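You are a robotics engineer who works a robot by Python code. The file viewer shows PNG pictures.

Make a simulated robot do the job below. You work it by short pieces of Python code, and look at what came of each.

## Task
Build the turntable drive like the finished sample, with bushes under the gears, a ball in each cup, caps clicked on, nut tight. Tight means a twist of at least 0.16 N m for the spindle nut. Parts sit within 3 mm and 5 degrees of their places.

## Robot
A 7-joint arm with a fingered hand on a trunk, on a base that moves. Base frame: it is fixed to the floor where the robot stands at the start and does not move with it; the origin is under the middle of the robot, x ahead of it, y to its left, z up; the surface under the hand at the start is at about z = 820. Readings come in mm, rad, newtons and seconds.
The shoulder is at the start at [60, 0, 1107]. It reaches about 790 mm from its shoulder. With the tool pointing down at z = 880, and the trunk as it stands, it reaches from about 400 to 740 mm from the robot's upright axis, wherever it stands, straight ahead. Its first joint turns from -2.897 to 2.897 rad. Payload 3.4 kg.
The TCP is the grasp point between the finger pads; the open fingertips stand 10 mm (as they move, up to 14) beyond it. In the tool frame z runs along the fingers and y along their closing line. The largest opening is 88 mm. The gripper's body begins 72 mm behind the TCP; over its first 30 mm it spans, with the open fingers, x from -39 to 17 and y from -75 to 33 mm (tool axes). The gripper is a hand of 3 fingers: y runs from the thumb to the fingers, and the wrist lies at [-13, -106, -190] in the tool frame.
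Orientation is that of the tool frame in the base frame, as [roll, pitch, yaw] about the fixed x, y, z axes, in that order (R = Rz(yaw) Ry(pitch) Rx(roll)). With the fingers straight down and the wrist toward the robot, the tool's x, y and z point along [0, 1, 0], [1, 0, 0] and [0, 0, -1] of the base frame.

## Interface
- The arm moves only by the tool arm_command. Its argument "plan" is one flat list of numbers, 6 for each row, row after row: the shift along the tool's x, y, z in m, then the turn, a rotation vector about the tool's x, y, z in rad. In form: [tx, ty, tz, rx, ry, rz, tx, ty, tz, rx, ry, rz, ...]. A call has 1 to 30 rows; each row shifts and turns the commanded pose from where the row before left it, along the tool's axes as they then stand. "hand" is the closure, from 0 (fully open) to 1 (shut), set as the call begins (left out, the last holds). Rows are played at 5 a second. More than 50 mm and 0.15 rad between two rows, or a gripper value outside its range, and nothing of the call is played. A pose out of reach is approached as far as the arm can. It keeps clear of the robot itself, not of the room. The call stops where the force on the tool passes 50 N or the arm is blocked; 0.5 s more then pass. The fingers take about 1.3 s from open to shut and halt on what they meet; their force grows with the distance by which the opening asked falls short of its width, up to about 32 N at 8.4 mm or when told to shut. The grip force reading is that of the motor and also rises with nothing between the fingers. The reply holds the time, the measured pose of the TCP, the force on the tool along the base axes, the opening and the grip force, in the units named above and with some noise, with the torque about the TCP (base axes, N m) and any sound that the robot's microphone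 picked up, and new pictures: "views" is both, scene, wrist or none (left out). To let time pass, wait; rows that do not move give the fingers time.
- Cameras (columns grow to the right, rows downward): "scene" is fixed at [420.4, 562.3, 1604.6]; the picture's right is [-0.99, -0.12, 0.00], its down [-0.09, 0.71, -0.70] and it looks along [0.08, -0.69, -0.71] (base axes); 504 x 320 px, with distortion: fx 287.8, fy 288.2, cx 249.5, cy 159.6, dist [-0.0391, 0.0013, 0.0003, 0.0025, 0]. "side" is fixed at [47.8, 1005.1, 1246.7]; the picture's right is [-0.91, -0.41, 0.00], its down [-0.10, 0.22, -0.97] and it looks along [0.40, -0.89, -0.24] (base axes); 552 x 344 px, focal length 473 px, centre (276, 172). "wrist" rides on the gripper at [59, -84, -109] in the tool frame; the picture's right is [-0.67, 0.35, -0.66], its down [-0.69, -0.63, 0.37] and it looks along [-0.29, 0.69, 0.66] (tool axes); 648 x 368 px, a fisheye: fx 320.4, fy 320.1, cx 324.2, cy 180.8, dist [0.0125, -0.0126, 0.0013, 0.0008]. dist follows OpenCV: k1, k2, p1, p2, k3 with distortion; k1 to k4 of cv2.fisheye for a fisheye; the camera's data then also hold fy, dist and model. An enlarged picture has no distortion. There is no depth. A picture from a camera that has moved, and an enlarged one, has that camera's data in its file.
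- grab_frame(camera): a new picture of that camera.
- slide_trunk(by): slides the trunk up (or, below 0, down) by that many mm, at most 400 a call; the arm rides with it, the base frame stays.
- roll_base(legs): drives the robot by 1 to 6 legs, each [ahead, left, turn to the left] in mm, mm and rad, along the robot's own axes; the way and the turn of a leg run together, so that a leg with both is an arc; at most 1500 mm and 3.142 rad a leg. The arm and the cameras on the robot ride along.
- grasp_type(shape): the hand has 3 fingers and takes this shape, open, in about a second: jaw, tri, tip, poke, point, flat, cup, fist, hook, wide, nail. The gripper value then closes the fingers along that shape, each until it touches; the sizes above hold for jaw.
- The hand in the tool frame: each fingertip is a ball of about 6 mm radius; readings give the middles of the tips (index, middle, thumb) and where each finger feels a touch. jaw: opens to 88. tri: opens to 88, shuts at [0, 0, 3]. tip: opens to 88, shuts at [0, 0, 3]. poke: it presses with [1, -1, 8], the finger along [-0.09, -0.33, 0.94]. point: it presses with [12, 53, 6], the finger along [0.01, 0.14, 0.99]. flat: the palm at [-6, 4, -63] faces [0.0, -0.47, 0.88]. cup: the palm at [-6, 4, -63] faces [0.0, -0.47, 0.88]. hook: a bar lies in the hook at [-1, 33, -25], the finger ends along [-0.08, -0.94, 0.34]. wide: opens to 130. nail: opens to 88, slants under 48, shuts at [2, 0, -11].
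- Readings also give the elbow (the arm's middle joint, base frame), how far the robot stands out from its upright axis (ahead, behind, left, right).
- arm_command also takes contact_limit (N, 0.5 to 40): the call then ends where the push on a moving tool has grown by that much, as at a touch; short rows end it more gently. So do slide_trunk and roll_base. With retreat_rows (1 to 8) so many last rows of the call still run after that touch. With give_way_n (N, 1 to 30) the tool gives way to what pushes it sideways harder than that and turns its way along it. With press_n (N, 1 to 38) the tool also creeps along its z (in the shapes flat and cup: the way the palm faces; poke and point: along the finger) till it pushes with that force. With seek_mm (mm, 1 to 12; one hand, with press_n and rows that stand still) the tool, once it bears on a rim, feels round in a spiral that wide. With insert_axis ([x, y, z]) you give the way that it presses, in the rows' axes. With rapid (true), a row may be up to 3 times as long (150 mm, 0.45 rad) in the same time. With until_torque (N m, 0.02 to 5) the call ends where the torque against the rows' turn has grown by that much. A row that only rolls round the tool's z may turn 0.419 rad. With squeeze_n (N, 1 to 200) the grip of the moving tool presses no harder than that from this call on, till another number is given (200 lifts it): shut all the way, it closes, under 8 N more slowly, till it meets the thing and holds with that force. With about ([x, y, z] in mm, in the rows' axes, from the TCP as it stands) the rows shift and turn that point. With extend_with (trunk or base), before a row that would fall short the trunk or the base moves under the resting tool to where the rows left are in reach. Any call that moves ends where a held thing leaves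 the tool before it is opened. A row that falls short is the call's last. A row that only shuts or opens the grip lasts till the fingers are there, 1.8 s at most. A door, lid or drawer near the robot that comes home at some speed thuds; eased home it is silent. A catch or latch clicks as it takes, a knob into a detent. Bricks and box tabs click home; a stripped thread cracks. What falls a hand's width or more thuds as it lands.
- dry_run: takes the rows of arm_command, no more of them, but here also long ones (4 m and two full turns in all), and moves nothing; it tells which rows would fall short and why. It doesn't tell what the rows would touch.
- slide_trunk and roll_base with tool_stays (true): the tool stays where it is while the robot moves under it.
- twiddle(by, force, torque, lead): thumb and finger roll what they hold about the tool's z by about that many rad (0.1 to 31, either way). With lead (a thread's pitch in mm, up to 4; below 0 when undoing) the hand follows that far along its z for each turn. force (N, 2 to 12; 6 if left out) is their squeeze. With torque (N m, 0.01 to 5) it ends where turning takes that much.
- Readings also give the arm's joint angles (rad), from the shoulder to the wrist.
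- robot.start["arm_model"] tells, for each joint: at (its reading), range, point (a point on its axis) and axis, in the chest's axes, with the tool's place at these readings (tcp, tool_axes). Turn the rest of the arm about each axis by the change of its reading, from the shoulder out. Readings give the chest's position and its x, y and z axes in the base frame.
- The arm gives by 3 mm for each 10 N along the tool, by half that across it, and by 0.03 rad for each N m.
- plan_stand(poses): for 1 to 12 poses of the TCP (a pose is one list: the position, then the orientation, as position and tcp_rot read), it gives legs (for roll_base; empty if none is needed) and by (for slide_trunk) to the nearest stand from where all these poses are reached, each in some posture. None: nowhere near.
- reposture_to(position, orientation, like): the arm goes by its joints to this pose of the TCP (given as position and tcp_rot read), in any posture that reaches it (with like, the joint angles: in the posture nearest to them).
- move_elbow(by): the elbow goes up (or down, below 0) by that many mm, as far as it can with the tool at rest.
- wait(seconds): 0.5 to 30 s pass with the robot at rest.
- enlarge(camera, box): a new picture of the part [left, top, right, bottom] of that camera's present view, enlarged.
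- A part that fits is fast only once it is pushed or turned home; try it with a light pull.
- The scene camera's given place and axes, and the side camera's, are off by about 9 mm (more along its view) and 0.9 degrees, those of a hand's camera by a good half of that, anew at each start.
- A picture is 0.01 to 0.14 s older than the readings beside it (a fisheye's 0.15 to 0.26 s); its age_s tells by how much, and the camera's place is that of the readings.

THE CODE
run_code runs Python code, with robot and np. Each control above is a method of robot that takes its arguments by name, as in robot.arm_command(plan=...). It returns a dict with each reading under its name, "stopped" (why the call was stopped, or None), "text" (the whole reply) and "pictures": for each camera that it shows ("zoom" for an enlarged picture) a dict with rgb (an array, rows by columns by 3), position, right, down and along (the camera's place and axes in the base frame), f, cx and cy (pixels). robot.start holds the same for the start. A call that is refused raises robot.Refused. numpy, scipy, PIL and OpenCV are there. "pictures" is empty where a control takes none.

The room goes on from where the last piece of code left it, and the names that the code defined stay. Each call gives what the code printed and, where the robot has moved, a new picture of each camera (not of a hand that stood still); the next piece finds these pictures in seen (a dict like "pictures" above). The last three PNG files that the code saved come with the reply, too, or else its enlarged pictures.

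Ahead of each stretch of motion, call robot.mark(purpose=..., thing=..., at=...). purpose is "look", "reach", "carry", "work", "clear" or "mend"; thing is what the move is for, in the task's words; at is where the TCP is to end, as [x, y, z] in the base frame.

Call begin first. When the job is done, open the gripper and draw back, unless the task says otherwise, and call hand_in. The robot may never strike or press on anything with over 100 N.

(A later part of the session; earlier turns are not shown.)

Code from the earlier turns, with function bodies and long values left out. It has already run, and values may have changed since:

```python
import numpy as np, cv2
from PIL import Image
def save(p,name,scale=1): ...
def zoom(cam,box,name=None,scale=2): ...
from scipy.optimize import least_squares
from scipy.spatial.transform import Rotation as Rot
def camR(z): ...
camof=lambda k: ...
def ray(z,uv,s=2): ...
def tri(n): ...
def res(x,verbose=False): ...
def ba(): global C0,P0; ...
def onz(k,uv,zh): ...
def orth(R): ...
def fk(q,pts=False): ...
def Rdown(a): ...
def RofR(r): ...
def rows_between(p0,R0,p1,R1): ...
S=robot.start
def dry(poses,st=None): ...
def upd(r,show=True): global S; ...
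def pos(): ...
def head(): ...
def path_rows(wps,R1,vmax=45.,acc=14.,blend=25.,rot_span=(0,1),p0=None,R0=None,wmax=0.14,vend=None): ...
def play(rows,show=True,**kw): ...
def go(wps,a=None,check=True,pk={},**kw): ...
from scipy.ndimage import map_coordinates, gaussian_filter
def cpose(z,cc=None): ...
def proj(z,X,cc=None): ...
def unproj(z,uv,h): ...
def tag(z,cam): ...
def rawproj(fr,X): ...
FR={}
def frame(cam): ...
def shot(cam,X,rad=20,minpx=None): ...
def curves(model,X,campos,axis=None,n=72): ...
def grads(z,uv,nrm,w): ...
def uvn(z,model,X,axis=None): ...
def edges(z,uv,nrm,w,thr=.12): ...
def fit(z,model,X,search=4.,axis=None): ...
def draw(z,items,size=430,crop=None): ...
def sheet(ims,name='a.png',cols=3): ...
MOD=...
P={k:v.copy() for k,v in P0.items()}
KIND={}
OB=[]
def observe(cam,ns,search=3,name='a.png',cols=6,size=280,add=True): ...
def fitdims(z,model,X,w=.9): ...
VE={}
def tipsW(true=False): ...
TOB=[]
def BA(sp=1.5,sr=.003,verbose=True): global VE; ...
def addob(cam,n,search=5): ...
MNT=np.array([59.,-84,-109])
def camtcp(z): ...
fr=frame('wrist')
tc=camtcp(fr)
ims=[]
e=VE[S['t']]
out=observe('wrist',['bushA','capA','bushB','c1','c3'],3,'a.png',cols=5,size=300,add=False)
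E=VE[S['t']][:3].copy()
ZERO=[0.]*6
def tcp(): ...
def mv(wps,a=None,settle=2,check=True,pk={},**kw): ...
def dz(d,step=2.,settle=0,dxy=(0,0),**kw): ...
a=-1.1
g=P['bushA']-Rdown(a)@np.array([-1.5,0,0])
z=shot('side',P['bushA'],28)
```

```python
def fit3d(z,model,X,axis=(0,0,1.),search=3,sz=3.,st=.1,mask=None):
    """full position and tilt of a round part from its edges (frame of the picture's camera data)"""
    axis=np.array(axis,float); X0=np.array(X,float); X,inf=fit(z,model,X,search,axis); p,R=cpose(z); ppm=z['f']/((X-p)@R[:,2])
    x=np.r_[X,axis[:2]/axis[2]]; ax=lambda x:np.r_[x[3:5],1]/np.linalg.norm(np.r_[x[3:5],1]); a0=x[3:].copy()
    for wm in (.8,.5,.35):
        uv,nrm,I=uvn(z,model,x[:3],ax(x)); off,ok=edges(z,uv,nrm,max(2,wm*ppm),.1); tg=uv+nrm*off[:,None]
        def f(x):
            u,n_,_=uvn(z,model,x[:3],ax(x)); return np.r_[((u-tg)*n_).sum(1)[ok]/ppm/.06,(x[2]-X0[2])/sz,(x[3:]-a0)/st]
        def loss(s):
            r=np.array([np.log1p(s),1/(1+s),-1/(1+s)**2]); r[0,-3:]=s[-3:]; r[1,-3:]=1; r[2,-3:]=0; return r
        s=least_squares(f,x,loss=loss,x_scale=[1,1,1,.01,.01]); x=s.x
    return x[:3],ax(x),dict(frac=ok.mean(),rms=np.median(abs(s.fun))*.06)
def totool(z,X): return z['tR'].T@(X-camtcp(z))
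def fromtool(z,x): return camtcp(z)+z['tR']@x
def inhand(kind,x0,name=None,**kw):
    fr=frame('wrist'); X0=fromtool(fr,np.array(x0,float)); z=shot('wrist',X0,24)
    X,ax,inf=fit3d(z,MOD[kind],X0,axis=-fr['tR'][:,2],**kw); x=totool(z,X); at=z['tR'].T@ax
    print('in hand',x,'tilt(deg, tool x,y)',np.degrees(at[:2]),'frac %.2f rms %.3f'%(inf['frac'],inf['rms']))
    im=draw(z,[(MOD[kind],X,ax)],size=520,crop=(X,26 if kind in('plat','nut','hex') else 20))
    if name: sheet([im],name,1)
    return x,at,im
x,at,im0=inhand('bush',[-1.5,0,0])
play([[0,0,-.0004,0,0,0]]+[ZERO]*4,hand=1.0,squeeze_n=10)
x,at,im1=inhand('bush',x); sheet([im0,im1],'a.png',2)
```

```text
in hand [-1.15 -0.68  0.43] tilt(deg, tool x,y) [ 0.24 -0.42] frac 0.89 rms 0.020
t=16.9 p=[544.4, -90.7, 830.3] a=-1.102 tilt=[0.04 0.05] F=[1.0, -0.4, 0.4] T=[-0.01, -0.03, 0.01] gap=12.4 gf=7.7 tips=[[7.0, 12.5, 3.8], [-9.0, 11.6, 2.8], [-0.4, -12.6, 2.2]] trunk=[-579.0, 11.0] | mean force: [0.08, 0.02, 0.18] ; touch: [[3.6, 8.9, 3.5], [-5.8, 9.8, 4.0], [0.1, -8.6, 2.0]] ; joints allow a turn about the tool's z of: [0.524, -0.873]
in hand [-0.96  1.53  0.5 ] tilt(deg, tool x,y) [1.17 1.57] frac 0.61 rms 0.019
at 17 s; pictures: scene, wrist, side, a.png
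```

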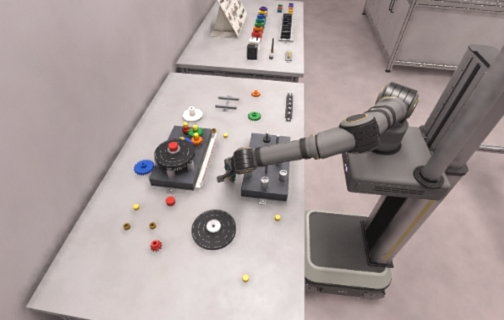

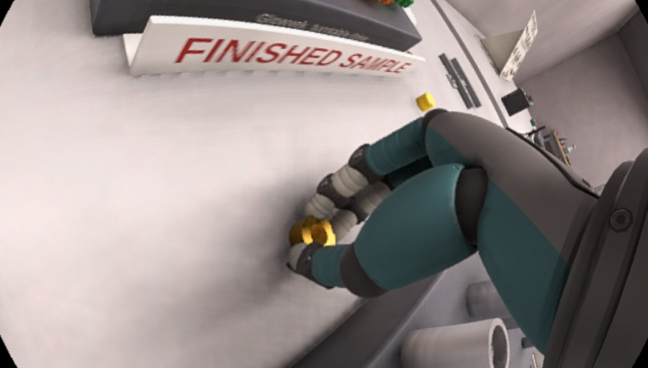

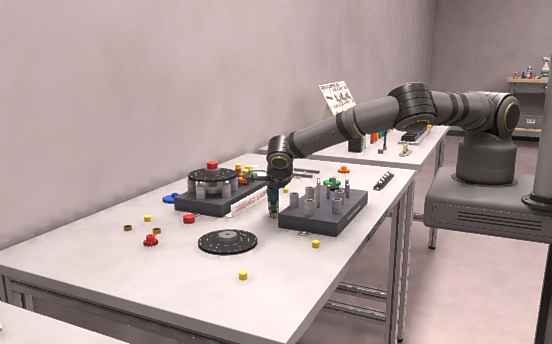

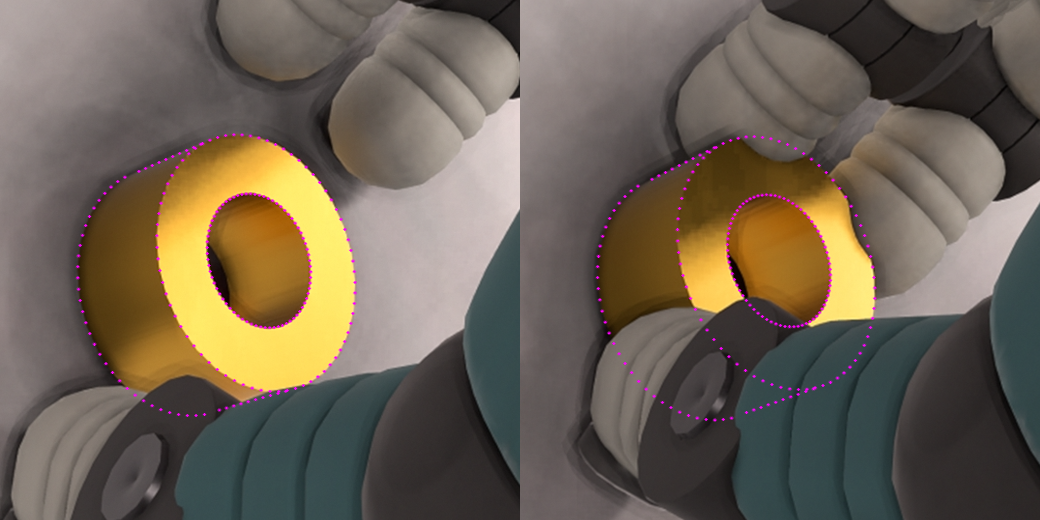

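```python
def loc(ns,search=3,name=None,minfrac=.55,ims=None,quiet=False):
    """offset E (true - camera-derived TCP) from known fixed features in the present wrist picture"""
    global E,ER
    ob=[]; ims=[] if ims is None else ims
    for n in ns:
        z=shot('wrist',P[n]-E,18)
        if z is None: continue
        X,inf=fit(z,MOD[KIND[n]],P[n]-E,search); good=inf['frac']>minfrac and inf['rms']<.12
        im=draw(z,[(MOD[KIND[n]],X)],size=260,crop=(X,19)); cv2.putText(im,n+('' if good else ' BAD')+' %.2f'%inf['frac'],(5,18),0,.6,(0,0,255),2); ims.append(im)
        if good: ob.append((n,z,proj(z,X)[0]))
    tc=camtcp(frame('wrist')); E0=E.copy()
    def f(x):
        r=[]
        for n,z,uv in ob:
            Xi=tc+Rot.from_rotvec(-x[3:]).apply(P[n]-tc-x[:3]); d=np.linalg.norm(Xi-z['position'])
            r+=list((proj(z,Xi)[0]-uv)*d/z['f']/(.08+.0003*d))
        return np.r_[r,x[:3]/1.2,x[3:]/.0015]
    s=least_squares(f,np.r_[E,0,0,0],loss='soft_l1',x_scale='jac'); E=s.x[:3].copy(); ER=s.x[3:].copy()
    if not quiet: print('E',E,'rot',np.degrees(ER),'sd',np.sqrt(np.diag(np.linalg.inv(s.jac.T@s.jac)))[:3],{o[0]:np.round(s.fun[2*i:2*i+2],1).tolist() for i,o in enumerate(ob)},'reading-true',pos()-tc-E)
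    if name and ims: sheet(ims,name,min(6,len(ims)))
    return ob
xh=x.copy(); a=-0.3
robot.mark(purpose='carry',thing='bush',at=[377,-214,867])
g=P['pinO']-Rdown(a)@np.array([xh[0],xh[1],0]); t0=tcp()
mv([[t0[0],t0[1],950],[g[0],g[1],950],[g[0],g[1],924]],a=a,pk=dict(blend=[45,24],rot_span=(.25,.9)))
loc(['pinO','pinB','pinG','pinM','c1','c2','c3'],name='a.png')
xh,at,im=inhand('bush',xh,'b.png')
print('bush - pin',tcp()+RofR(S)@xh-P['pinO'])
```

```text
t=20.0 p=[375.6, -212.6, 924.8] a=-0.299 tilt=[0.1  0.03] F=[-0.1, 0.2, -0.5] T=[0.01, 0.03, 0.03] gap=10.5 gf=9.6 tips=[[6.3, 10.9, 3.0], [-9.0, 11.6, 2.8], [-0.2, -12.7, 2.5]] trunk=[-579.0, 11.0] | mean force: [0.39, -0.14, -0.29] ; touch: [[4.1, 8.4, 3.7], [-6.3, 9.0, 3.5], [0.4, -9.1, 2.7]] ; joints allow a turn about the tool's z of: [3.491, 0.0]
E [-1.34 -1.07  0.71] rot [ 0.01 -0.01 -0.01] sd [0.21 0.16 0.28] {'pinO': [0.2, -0.0], 'pinB': [-0.5, 0.6], 'c1': [0.4, -0.4]} reading-true [-0.37  0.33 -0.08]
in hand [-1.6   1.15  0.58] tilt(deg, tool x,y) [2.36 0.06] frac 0.56 rms 0.025
bush - pin [-0.84 -0.24 24.91]
at 20 s; pictures: scene, wrist, side, a.png, b.png
```

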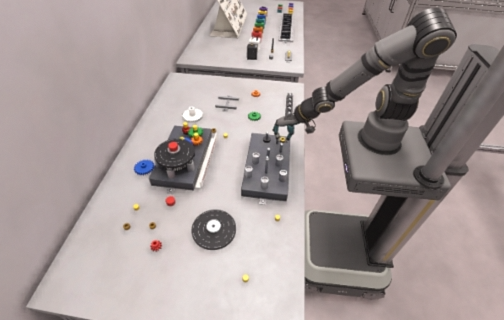

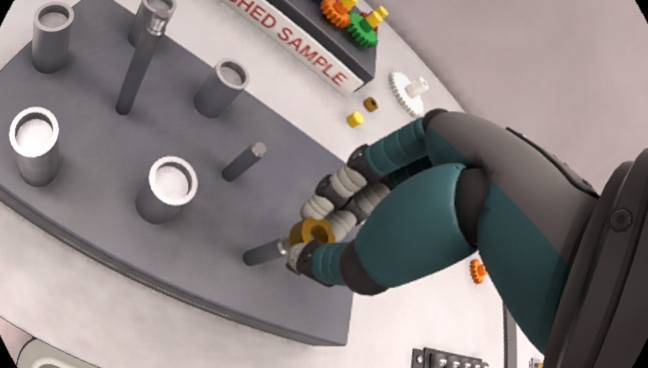

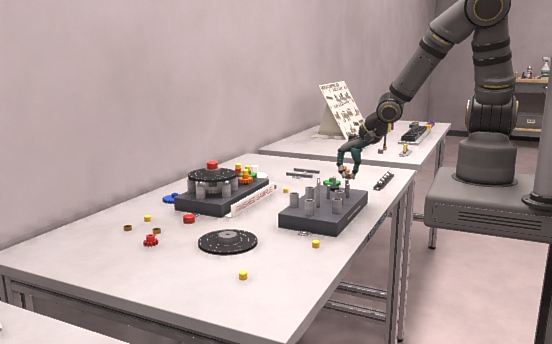

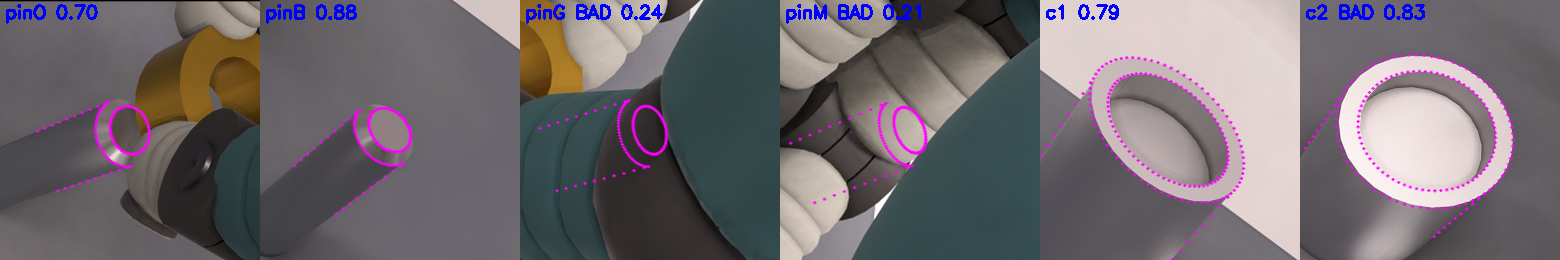

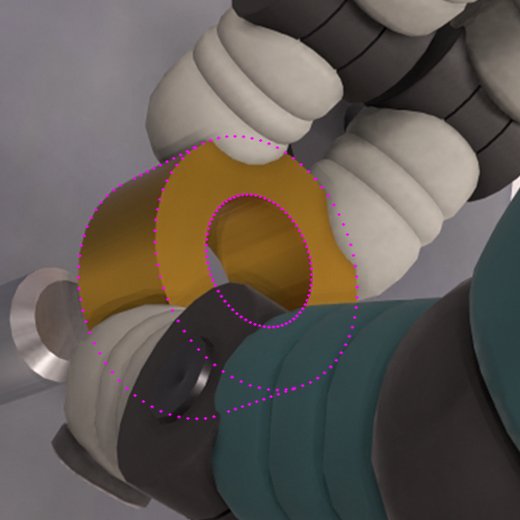

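```python
Xb=tcp()+RofR(S)@xh; axb=RofR(S)@at
ims=[]
for cam in ('side','scene'):
    z=shot(cam,Xb-[0,0,12],30); ims.append(draw(z,[(MOD['bush'],Xb,axb),(MOD['pin'],P['pinO'])],size=640,crop=(Xb-[0,0,14],26)))
sheet(ims,'a.png',2)
```

```text
at 20 s; pictures: a.png
```

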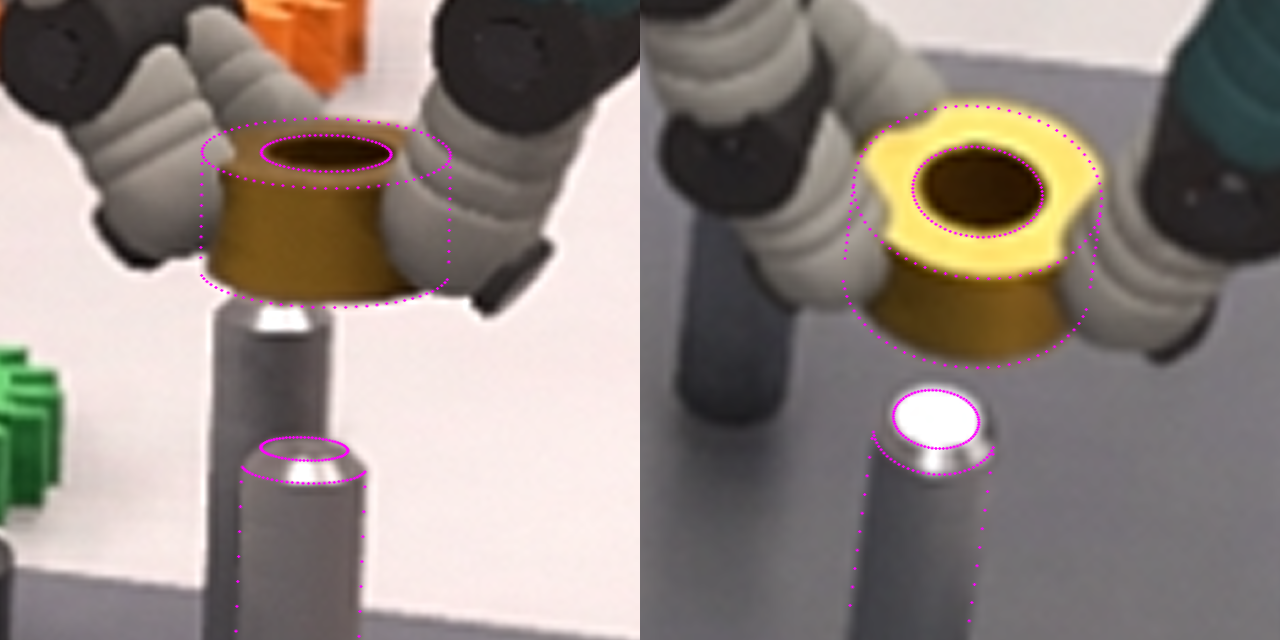

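```python
def held(x=None): return tcp()+RofR(S)@(xh if x is None else x)
d=P['pinO']-held(xh+[0,0,5]); 
dz(-11,step=4,dxy=d[:2],settle=2); loc(['pinO','pinB','c1','c2'],minfrac=.5); d=P['pinO']-held(); print(-d)
dz(-12,step=2,dxy=np.zeros(2),contact_limit=4) if np.hypot(*d[:2])<.7 else print('off')
print(held()-P['pinO'])
xh,at,im=inhand('bush',xh,'a.png')
```

```text
t=21.2 p=[375.9, -211.8, 914.1] a=-0.299 tilt=[ 0.07 -0.08] F=[-0.3, -0.7, 0.2] T=[-0.01, 0.02, -0.02] gap=10.5 gf=10.1 tips=[[6.3, 10.9, 3.0], [-9.0, 11.6, 2.8], [-0.2, -12.7, 2.5]] trunk=[-579.0, 11.0] | mean force: [0.35, -0.29, -0.72] ; touch: [[4.2, 9.2, 2.7], [-5.7, 8.9, 2.9], [-0.1, -8.3, 3.1]] ; joints allow a turn about the tool's z of: [3.491, 0.0]
E [-0.34 -0.99 -0.08] rot [-0.  0. -0.] sd [0.24 0.1  0.32] {'pinB': [0.0, 0.1], 'c1': [-0.0, -0.0], 'c2': [0.0, -0.0]} reading-true [-0.    0.86  0.18]
[-0.91  0.03 13.95]
off
[-0.91  0.03 13.95]
in hand [-1.16  1.17  0.55] tilt(deg, tool x,y) [2.13 0.16] frac 0.59 rms 0.028
at 21 s; pictures: scene, wrist, side, a.png
```

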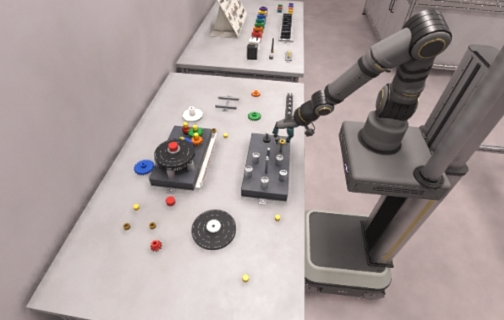

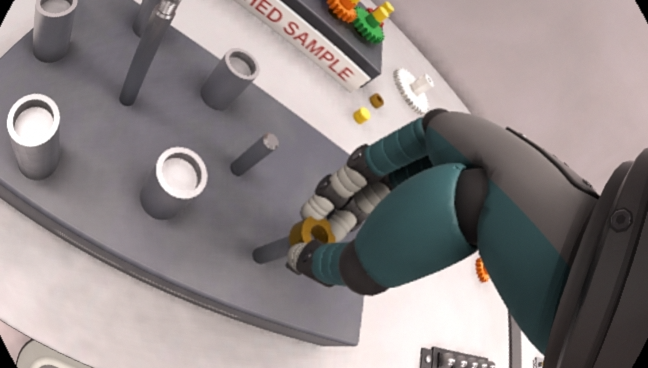

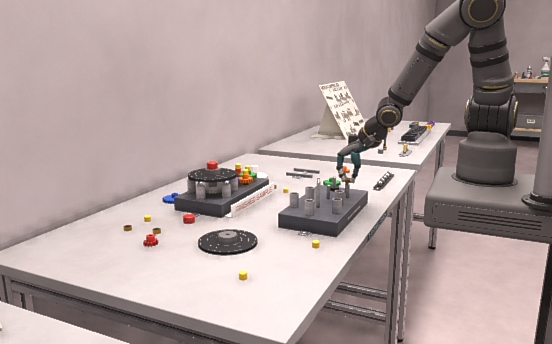

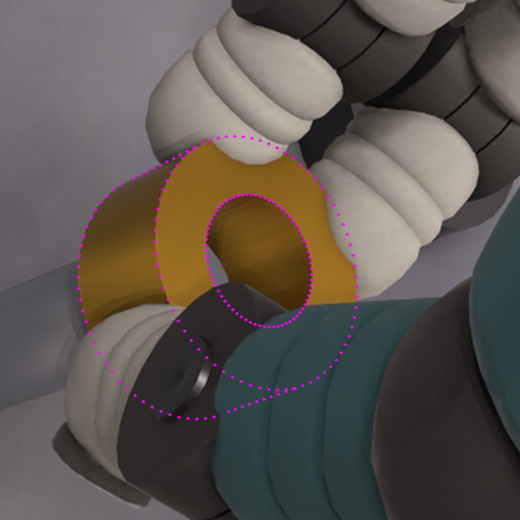

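```python
RM=Rot.from_rotvec(np.radians([-41.55,46.85,130.83])).as_matrix()
def tag(z,cam):
    z['cam']=cam; z['R']=camR(z); z['t']=S['t']; z['tR']=RofR(S); z['tp']=pos()
    if cam=='wrist': z['tR']=z['R']@RM.T; z['tp']=z['position']-z['tR']@MNT
    return z
FR.clear()
def held(x=None): return tcp()+Rot.from_rotvec(ER).apply(frame('wrist')['tR']@(xh if x is None else x))
def down(d,dxy=(0,0),step=3.,first=2.,**kw):
    """lower by d mm; the sideways correction is made within the first mm"""
    R=RofR(S); rows=[list(R.T@np.array([dxy[0],dxy[1],-first])/1000)+[0,0,0]]; n=int(np.ceil((d-first)/step))
    return play(rows+[list(R.T@np.array([0,0,-(d-first)/n])/1000)+[0,0,0]]*n,**kw)
loc(['pinB','c1','c2']); xh,at,im=inhand('bush',xh); d=P['pinO']-held(); print(-d)
down(held()[2]-868.0,d[:2],contact_limit=4)
loc(['pinB','c1','c2','pinO'],name='b.png'); xh,at,im=inhand('bush',xh,'a.png'); print(held(),held()-P['pinO'])
```

```text
E [-0.35 -0.99 -0.09] rot [ 0.   -0.   -0.01] sd [0.24 0.1  0.32] {'pinB': [-0.0, 0.1], 'c1': [0.1, -0.0], 'c2': [-0.0, -0.1]} reading-true [-0.05  0.64  0.33]
in hand [-1.34  1.07  0.28] tilt(deg, tool x,y) [2.22 0.08] frac 0.60 rms 0.025
[-0.86  0.52 14.1 ]
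t=25.2 p=[376.9, -213.7, 870.7] a=-0.299 tilt=[0.1  0.03] F=[1.1, 2.4, 0.8] T=[0.0, -0.02, 0.04] gap=12.5 gf=10.4 tips=[[5.6, 12.6, 3.9], [-9.0, 11.6, 2.8], [-0.4, -12.3, 2.3]] trunk=[-579.0, 11.0] | touch: [[3.7, 8.7, 3.4], [-5.7, 9.3, 2.5], [-0.1, -9.4, 2.5]] ; joints allow a turn about the tool's z of: [3.491, -6.283] ; stopped in row 16: the force on the tool changed by as much as was asked; the commanded pose now lies on the row's line, as far along as the tool got
STOPPED stopped in row 16: the force on the tool changed by as much as was asked; the commanded pose now lies on the row's line, as far along as the tool got
E [-0.63 -0.85 -0.75] rot [ 0.02 -0.01 -0.04] sd [0.17 0.1  0.15] {'pinB': [-0.2, 0.6], 'c1': [0.4, -0.1], 'c2': [-0.1, -0.2], 'pinO': [-0.1, -0.0]} reading-true [ 0.2  -0.6   0.65]
in hand [-1.79  1.9   0.63] tilt(deg, tool x,y) [0.04 1.74] frac 0.47 rms 0.038
[ 377.99 -215.38  869.43] [  0.55  -0.82 -29.97]
at 25 s; pictures: scene, wrist, side, b.png, a.png
```

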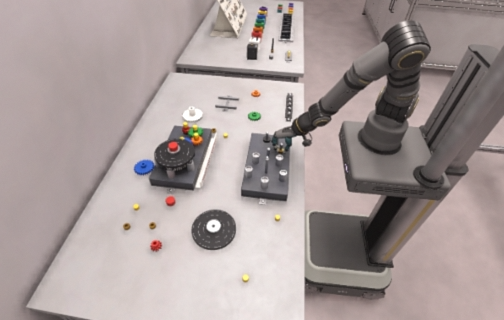

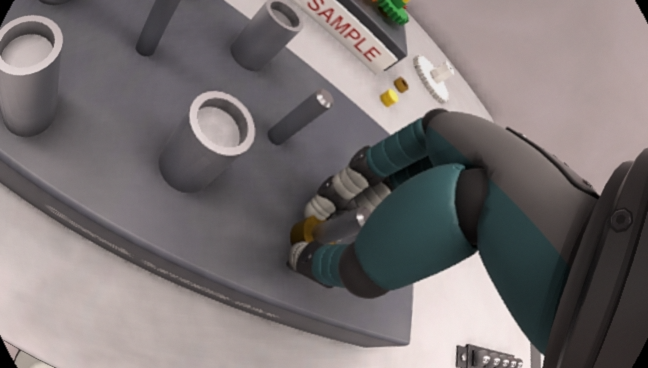

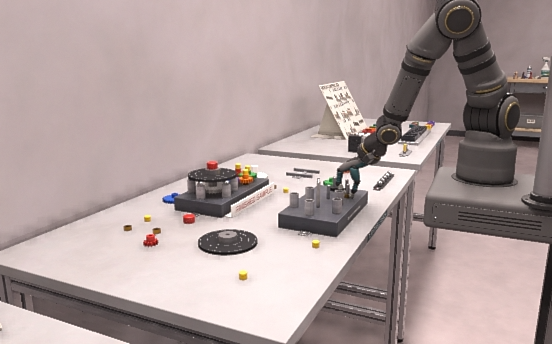

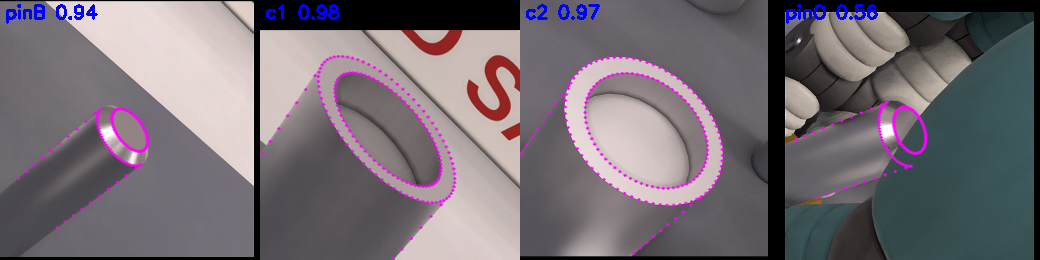

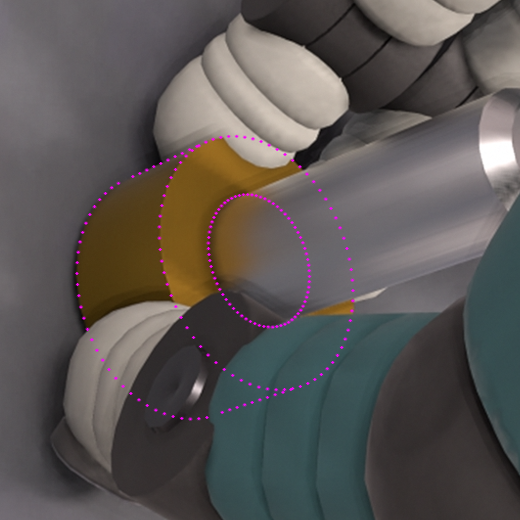

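```python
def release(hand=0.63,n=3):
    return play([ZERO]*n,hand=hand)
robot.mark(purpose='clear',thing='bush',at=[377,-214,925])
release()
a=-0.25; g=P['bushB']-Rdown(a)@np.array([-1.5,0.5,0]); t0=tcp()
robot.mark(purpose='reach',thing='bush',at=[659,-341,830])
mv([[t0[0],t0[1],940],[g[0],g[1],925],[g[0],g[1],852]],a=a,pk=dict(blend=[28,45],rot_span=(.2,.8)))
def target(n,search=4,name='a.png',sz=.5):
    """true-frame offset E from the part itself, which lies where it was surveyed"""
    z=shot('wrist',P[n]-E,24); X,ax,inf=fit3d(z,MOD[KIND[n]],np.r_[P[n][:2]-E[:2],P[n][2]],search=search,sz=sz,st=.002)
    print(n,'E',P[n]-X,'frac %.2f rms %.3f'%(inf['frac'],inf['rms']),'reading-true',pos()-camtcp(z)-(P[n]-X))
    if name: sheet([draw(z,[(MOD[KIND[n]],X)],size=480,crop=(X,30))],name,1)
    return X
loc(['bushB','capA','white'],name='b.png'); X=target('bushB'); print(tcp()-g)
z=shot('side',P['pinO']-[0,0,25],30); sheet([draw(z,[(MOD['bush'],P['pinO']-[0,0,31])],size=480,crop=(P['pinO']-[0,0,25],28))],'c.png',1)
```

```text
t=26.9 p=[376.6, -214.1, 870.4] a=-0.299 tilt=[ 0.07 -0.08] F=[0.1, 0.2, 0.3] T=[0.0, 0.0, 0.0] gap=33.6 gf=0.0 tips=[[4.9, 21.8, 2.8], [-10.0, 21.4, 2.7], [0.1, -23.5, 1.9]] trunk=[-579.0, 11.0] | mean force: [0.45, 0.45, 0.42] ; joints allow a turn about the tool's z of: [3.491, -6.283]
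t=30.7 p=[659.1, -340.3, 852.5] a=-0.254 tilt=[-0.15 -0.2 ] F=[0.2, -1.0, 0.9] T=[0.01, 0.02, -0.01] gap=33.6 gf=0.1 tips=[[4.9, 21.8, 2.8], [-10.0, 21.4, 2.7], [0.1, -23.5, 1.9]] trunk=[-579.0, 11.0] | mean force: [-0.14, 0.03, 0.12] ; joints allow a turn about the tool's z of: [0.698, -0.175]
E [-0.08  0.28 -0.27] rot [-0.01 -0.01 -0.04] sd [0.11 0.2  0.38] {'bushB': [0.4, 0.4], 'capA': [-0.4, -0.3]} reading-true [-0.03 -0.87 -0.15]
bushB E [-0.23  0.37 -0.01] frac 0.83 rms 0.028 reading-true [ 0.12 -0.96 -0.41]
[ 0.05  0.43 23.19]
at 31 s; pictures: scene, wrist, side, b.png, a.png, c.png
```

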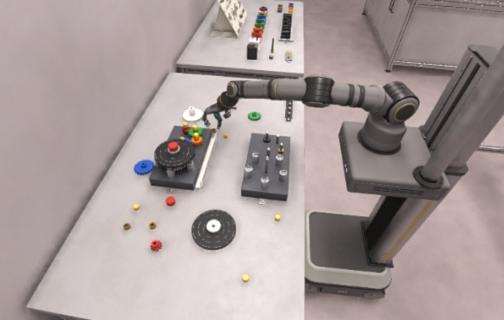

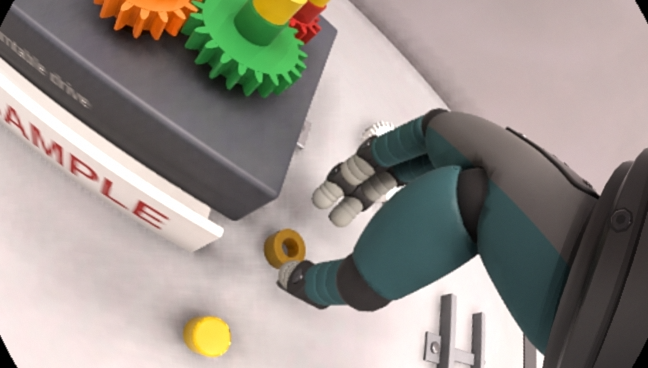

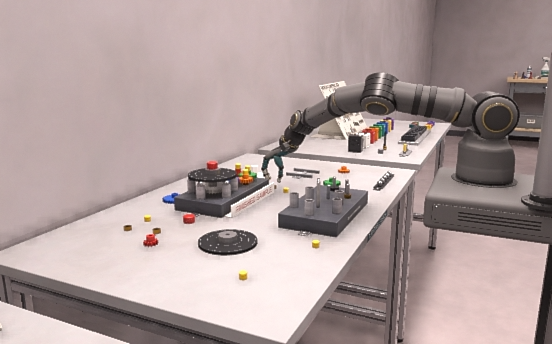

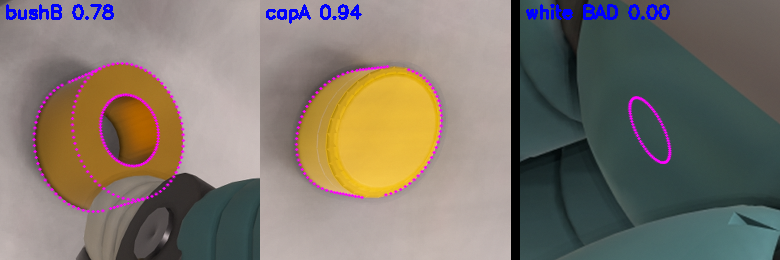

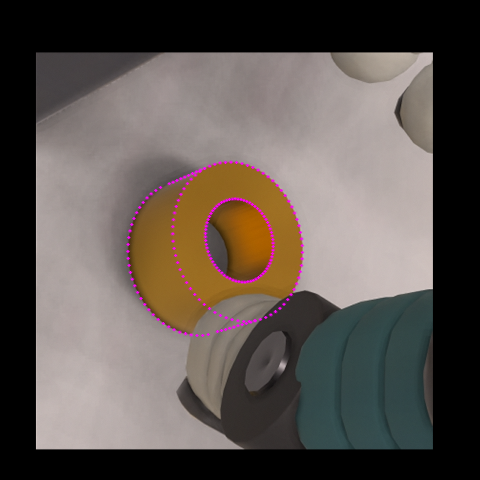

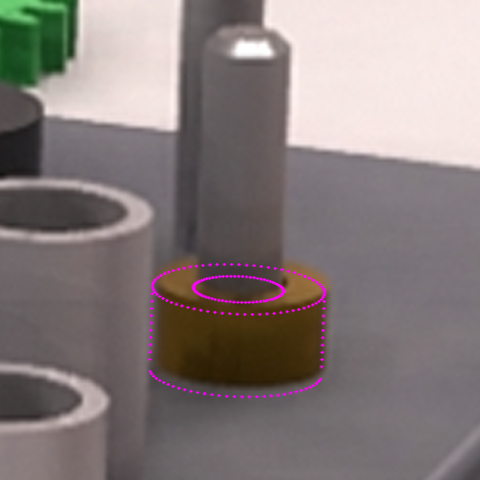

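```python
ZB=859.4
def grab(g,z,sq=10,n=4):
    mv([[g[0],g[1],z]],settle=0,pk=dict(acc=7))
    play([ZERO]*n,hand=1.0,squeeze_n=sq)
grab(g,829.7)
xh,at,im0=inhand('bush',[-1.5,1,0.5])
assert S['grip_force']>5 and S['finger_gap']>7
a=0.6
robot.mark(purpose='carry',thing='bush',at=[393,-259,870])
g=P['pinG']-Rdown(a)@np.array([xh[0],xh[1],0]); t0=tcp()
mv([[t0[0],t0[1]-3,890],[t0[0]-70,t0[1],940],[g[0],g[1],942],[g[0],g[1],917]],a=a,pk=dict(blend=[25,35,22],rot_span=(.25,.9)))
ims=[]; loc(['pinG','pinO','pinB','pinM','c1','c2','c3'],name='a.png')
xh,at,im=inhand('bush',xh); sheet([im0,im],'b.png',2)
print('bush - pin',held()-P['pinG'])
```

```text
t=32.0 p=[659.5, -339.7, 829.3] a=-0.256 tilt=[-0.15 -0.2 ] F=[-0.9, -0.1, 0.5] T=[-0.01, 0.01, -0.02] gap=33.6 gf=0.1 tips=[[4.9, 21.8, 2.8], [-10.0, 21.4, 2.7], [0.1, -23.5, 1.9]] trunk=[-579.0, 11.0] | joints allow a turn about the tool's z of: [0.349, -0.175]
t=33.9 p=[659.5, -339.5, 829.4] a=-0.254 tilt=[-0.15 -0.2 ] F=[0.4, 0.5, 0.6] T=[0.03, 0.0, 0.02] gap=13.7 gf=6.6 tips=[[5.5, 10.1, 2.8], [-10.1, 12.6, 2.3], [0.3, -13.2, 1.6]] trunk=[-579.0, 11.0] | mean force: [-0.05, 0.3, 0.54] ; touch: [[2.2, 8.2, 3.4], [-8.2, 9.3, 2.9], [-1.7, -9.5, 2.9]] ; joints allow a turn about the tool's z of: [0.349, -0.175]
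in hand [-3.63  1.74  0.57] tilt(deg, tool x,y) [-0.55  0.99] frac 0.57 rms 0.021
t=37.1 p=[388.5, -261.1, 916.9] a=0.603 tilt=[0.39 0.2 ] F=[-0.7, 0.1, -0.3] T=[-0.03, -0.01, 0.02] gap=14.2 gf=7.2 tips=[[5.5, 10.1, 2.8], [-9.3, 13.2, 3.3], [0.9, -13.8, 2.5]] trunk=[-579.0, 11.0] | mean force: [0.01, 0.11, -0.59] ; touch: [[1.6, 7.8, 2.9], [-7.8, 9.2, 3.2], [-1.2, -8.7, 1.9]] ; joints allow a turn about the tool's z of: [2.443, -1.745]
E [-0.63 -2.14  0.22] rot [-0.   -0.01 -0.02] sd [0.25 0.18 0.32] {'pinO': [0.2, 0.2], 'pinB': [-0.4, -0.1], 'c1': [0.6, -0.1], 'c2': [-0.4, -0.1], 'c3': [0.1, 0.3]} reading-true [ 0.21 -0.45  0.85]
in hand [-4.33  1.58  0.69] tilt(deg, tool x,y) [-2.66  1.12] frac 0.55 rms 0.018
bush - pin [-0.75 -3.89 15.98]
at 37 s; pictures: scene, wrist, side, a.png, b.png
```

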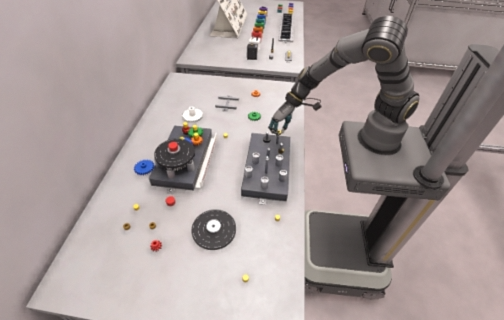

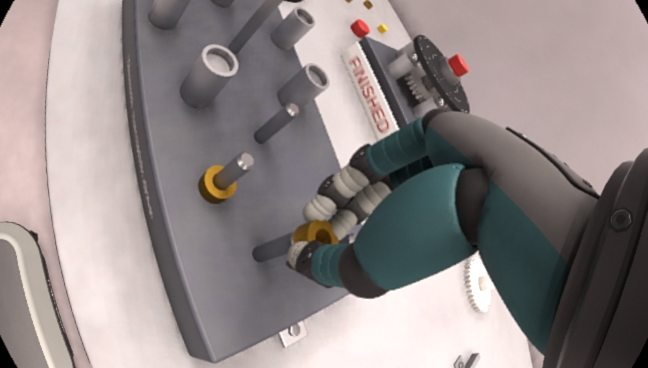

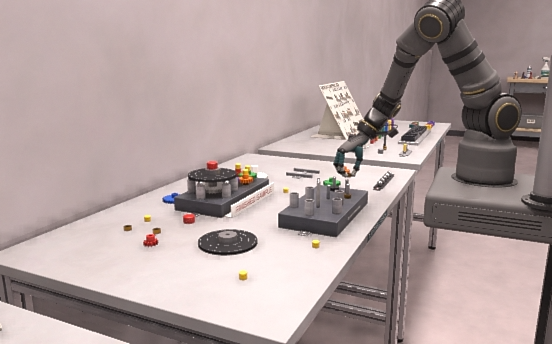

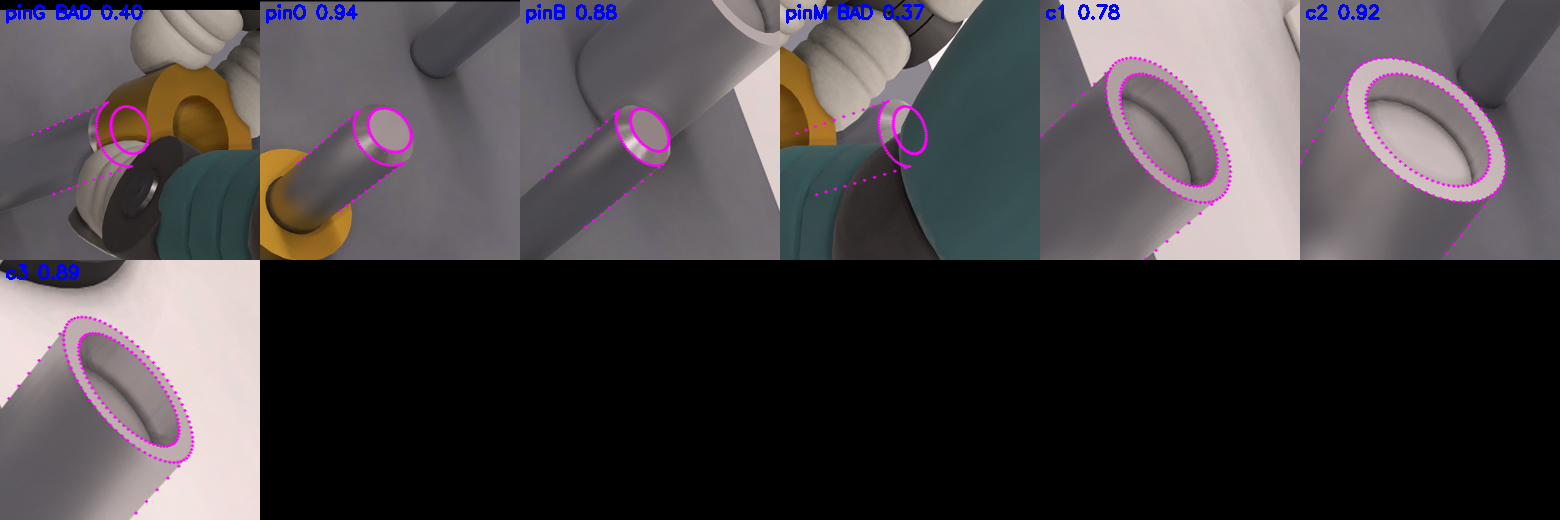

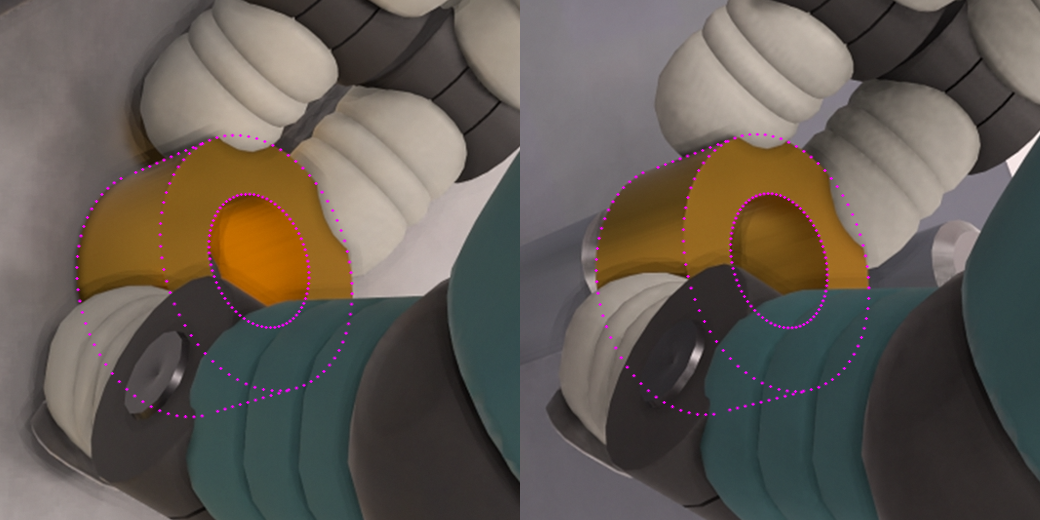

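```python
def mouth(h): return held(xh-at*h)
d=P['pinG']-mouth(10); print(-d)
dz(-3,step=3,dxy=d[:2],settle=2); loc(['pinO','pinB','c1','c2','c3']); xh,at,im=inhand('bush',xh); d=P['pinG']-mouth(10); print(-d)
assert np.hypot(*d[:2])<1.5
down(held()[2]-(ZB+10.3),d[:2],contact_limit=5)
loc(['pinB','c1','c2','pinO']); xh,at,im=inhand('bush',xh,'a.png'); print(held(),held()-P['pinG'])
```

```text
[-1.1  -3.56  6.  ]
t=38.0 p=[389.0, -257.9, 914.0] a=0.603 tilt=[0.3  0.13] F=[-0.4, -0.1, 0.0] T=[0.02, 0.04, 0.02] gap=14.2 gf=7.0 tips=[[5.5, 10.1, 2.8], [-9.3, 13.2, 3.3], [0.9, -13.8, 2.5]] trunk=[-579.0, 11.0] | mean force: [0.14, -0.21, -0.29] ; touch: [[2.1, 7.3, 3.6], [-8.5, 8.7, 2.7], [-1.2, -8.9, 1.7]] ; joints allow a turn about the tool's z of: [2.443, -1.745]
E [ 0.85 -1.43 -0.11] rot [-0.01 -0.01 -0.02] sd [0.25 0.17 0.3 ] {'pinO': [0.1, -0.1], 'pinB': [-0.2, 0.1], 'c1': [0.5, -0.1], 'c2': [-0.2, 0.1], 'c3': [-0.0, 0.2]} reading-true [ 0.16 -0.23  0.7 ]
in hand [-4.33  1.59  0.71] tilt(deg, tool x,y) [-2.59  1.15] frac 0.56 rms 0.018
[-0.55 -0.59  3.22]
t=41.5 p=[390.1, -256.9, 871.0] a=0.603 tilt=[0.3  0.13] F=[0.4, -0.2, -0.9] T=[-0.03, 0.04, 0.02] gap=14.2 gf=6.8 tips=[[5.5, 10.1, 2.8], [-9.3, 13.2, 3.3], [-0.1, -13.2, 1.9]] trunk=[-579.0, 11.0] | touch: [[2.7, 7.3, 2.5], [-7.1, 9.4, 3.2], [-1.4, -8.4, 2.2]] ; joints allow a turn about the tool's z of: [2.269, -1.571]
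E [-0.42 -1.39  0.55] rot [ 0.07 -0.05 -0.01] sd [0.28 0.2  0.27] {'pinB': [-0.2, 0.5], 'c1': [0.4, -0.7], 'c2': [0.5, -0.1], 'pinO': [-0.7, 0.2]} reading-true [-0.38 -1.02 -0.17]
in hand [-4.49  1.21  0.59] tilt(deg, tool x,y) [-1.05  0.81] frac 0.41 rms 0.021
[ 394.03 -258.88  870.59] [  1.23   0.55 -28.79]
at 42 s; pictures: scene, wrist, side, a.png
```

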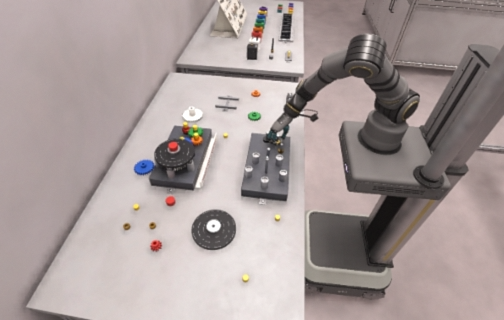

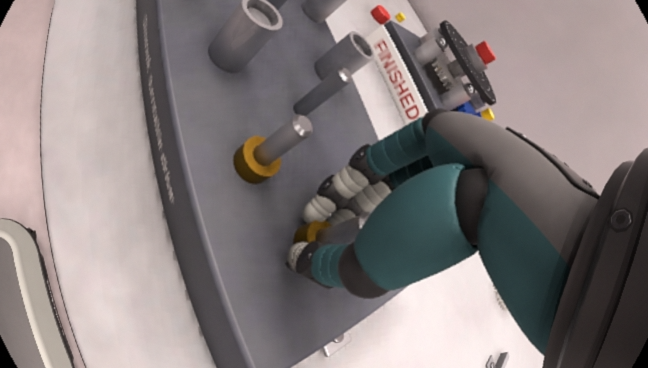

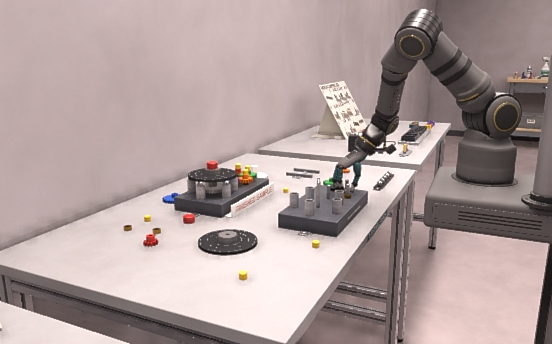

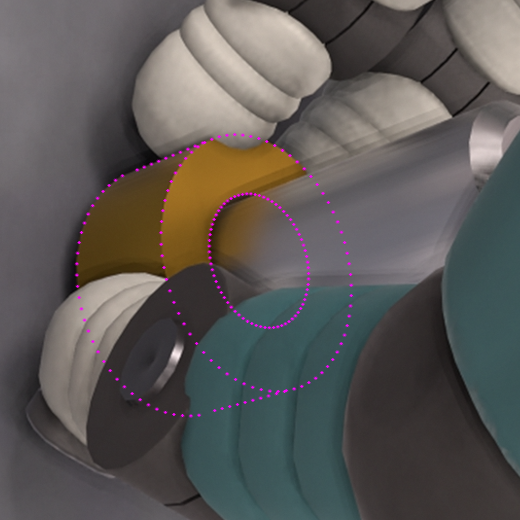

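```python
robot.mark(purpose='clear',thing='bush',at=[393,-259,925])
release()
a=0.0; g=P['green']-Rdown(a)@np.array([-2,0.8,0]); t0=tcp()
robot.mark(purpose='reach',thing='green gear',at=[500,-462,840])
mv([[t0[0],t0[1],935],[g[0],g[1],915],[g[0],g[1],864]],a=a,pk=dict(blend=[24,40],rot_span=(.25,.85)))
loc(['green','capA','bushB'][:2],name=None); X=target('green',name=None); print(tcp()-g)
def polar(z,X,axis,rs,n=720):
    axis=np.array(axis,float); e1=np.array([1.,0,0])-axis*axis[0]; e1/=np.linalg.norm(e1); e2=np.cross(axis,e1); t=np.arange(n)*2*np.pi/n
    pts=X+rs[:,None,None]*(np.cos(t)[None,:,None]*e1+np.sin(t)[None,:,None]*e2); uv=proj(z,pts.reshape(-1,3))-.5
    return np.stack([map_coordinates(z['rgb'][...,c].astype(float),[uv[:,1],uv[:,0]],order=1) for c in range(3)],-1).reshape(len(rs),n,3)
z=shot('wrist',X-[0,0,12],40); save(z,'a.png',1.3)
im=polar(z,X-[0,0,12],[0,0,1],np.arange(36,16,-.1),1440); Image.fromarray(im.astype(np.uint8)).save('b.png')
```

```text
t=43.3 p=[390.1, -256.7, 871.0] a=0.603 tilt=[0.3  0.13] F=[-1.2, -0.2, -0.5] T=[-0.01, 0.0, -0.02] gap=32.4 gf=0.1 tips=[[5.1, 21.7, 2.7], [-9.1, 22.4, 3.1], [0.4, -23.0, 1.4]] trunk=[-579.0, 11.0] | mean force: [-0.1, 0.05, 0.09] ; joints allow a turn about the tool's z of: [2.269, -1.571]
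t=46.0 p=[499.3, -460.2, 863.8] a=0.003 tilt=[0.09 0.06] F=[-0.1, 0.0, 0.1] T=[0.04, 0.0, 0.0] gap=32.3 gf=0.1 tips=[[5.1, 21.7, 2.7], [-9.1, 22.4, 3.1], [0.4, -23.0, 1.4]] trunk=[-579.0, 11.0] | mean force: [-0.02, 0.09, -0.81] ; joints allow a turn about the tool's z of: [2.094, 0.0]
E [ 0. -0. -0.] rot [0. 0. 0.] sd [1.2 1.2 1.2] {} reading-true [ 0.43 -1.98  2.62]
green E [-0.57 -0.93  2.98] frac 0.88 rms 0.014 reading-true [ 1.01 -1.05 -0.36]
[-0.06  1.31 19.54]
at 46 s; pictures: scene, wrist, side, a.png, b.png
```

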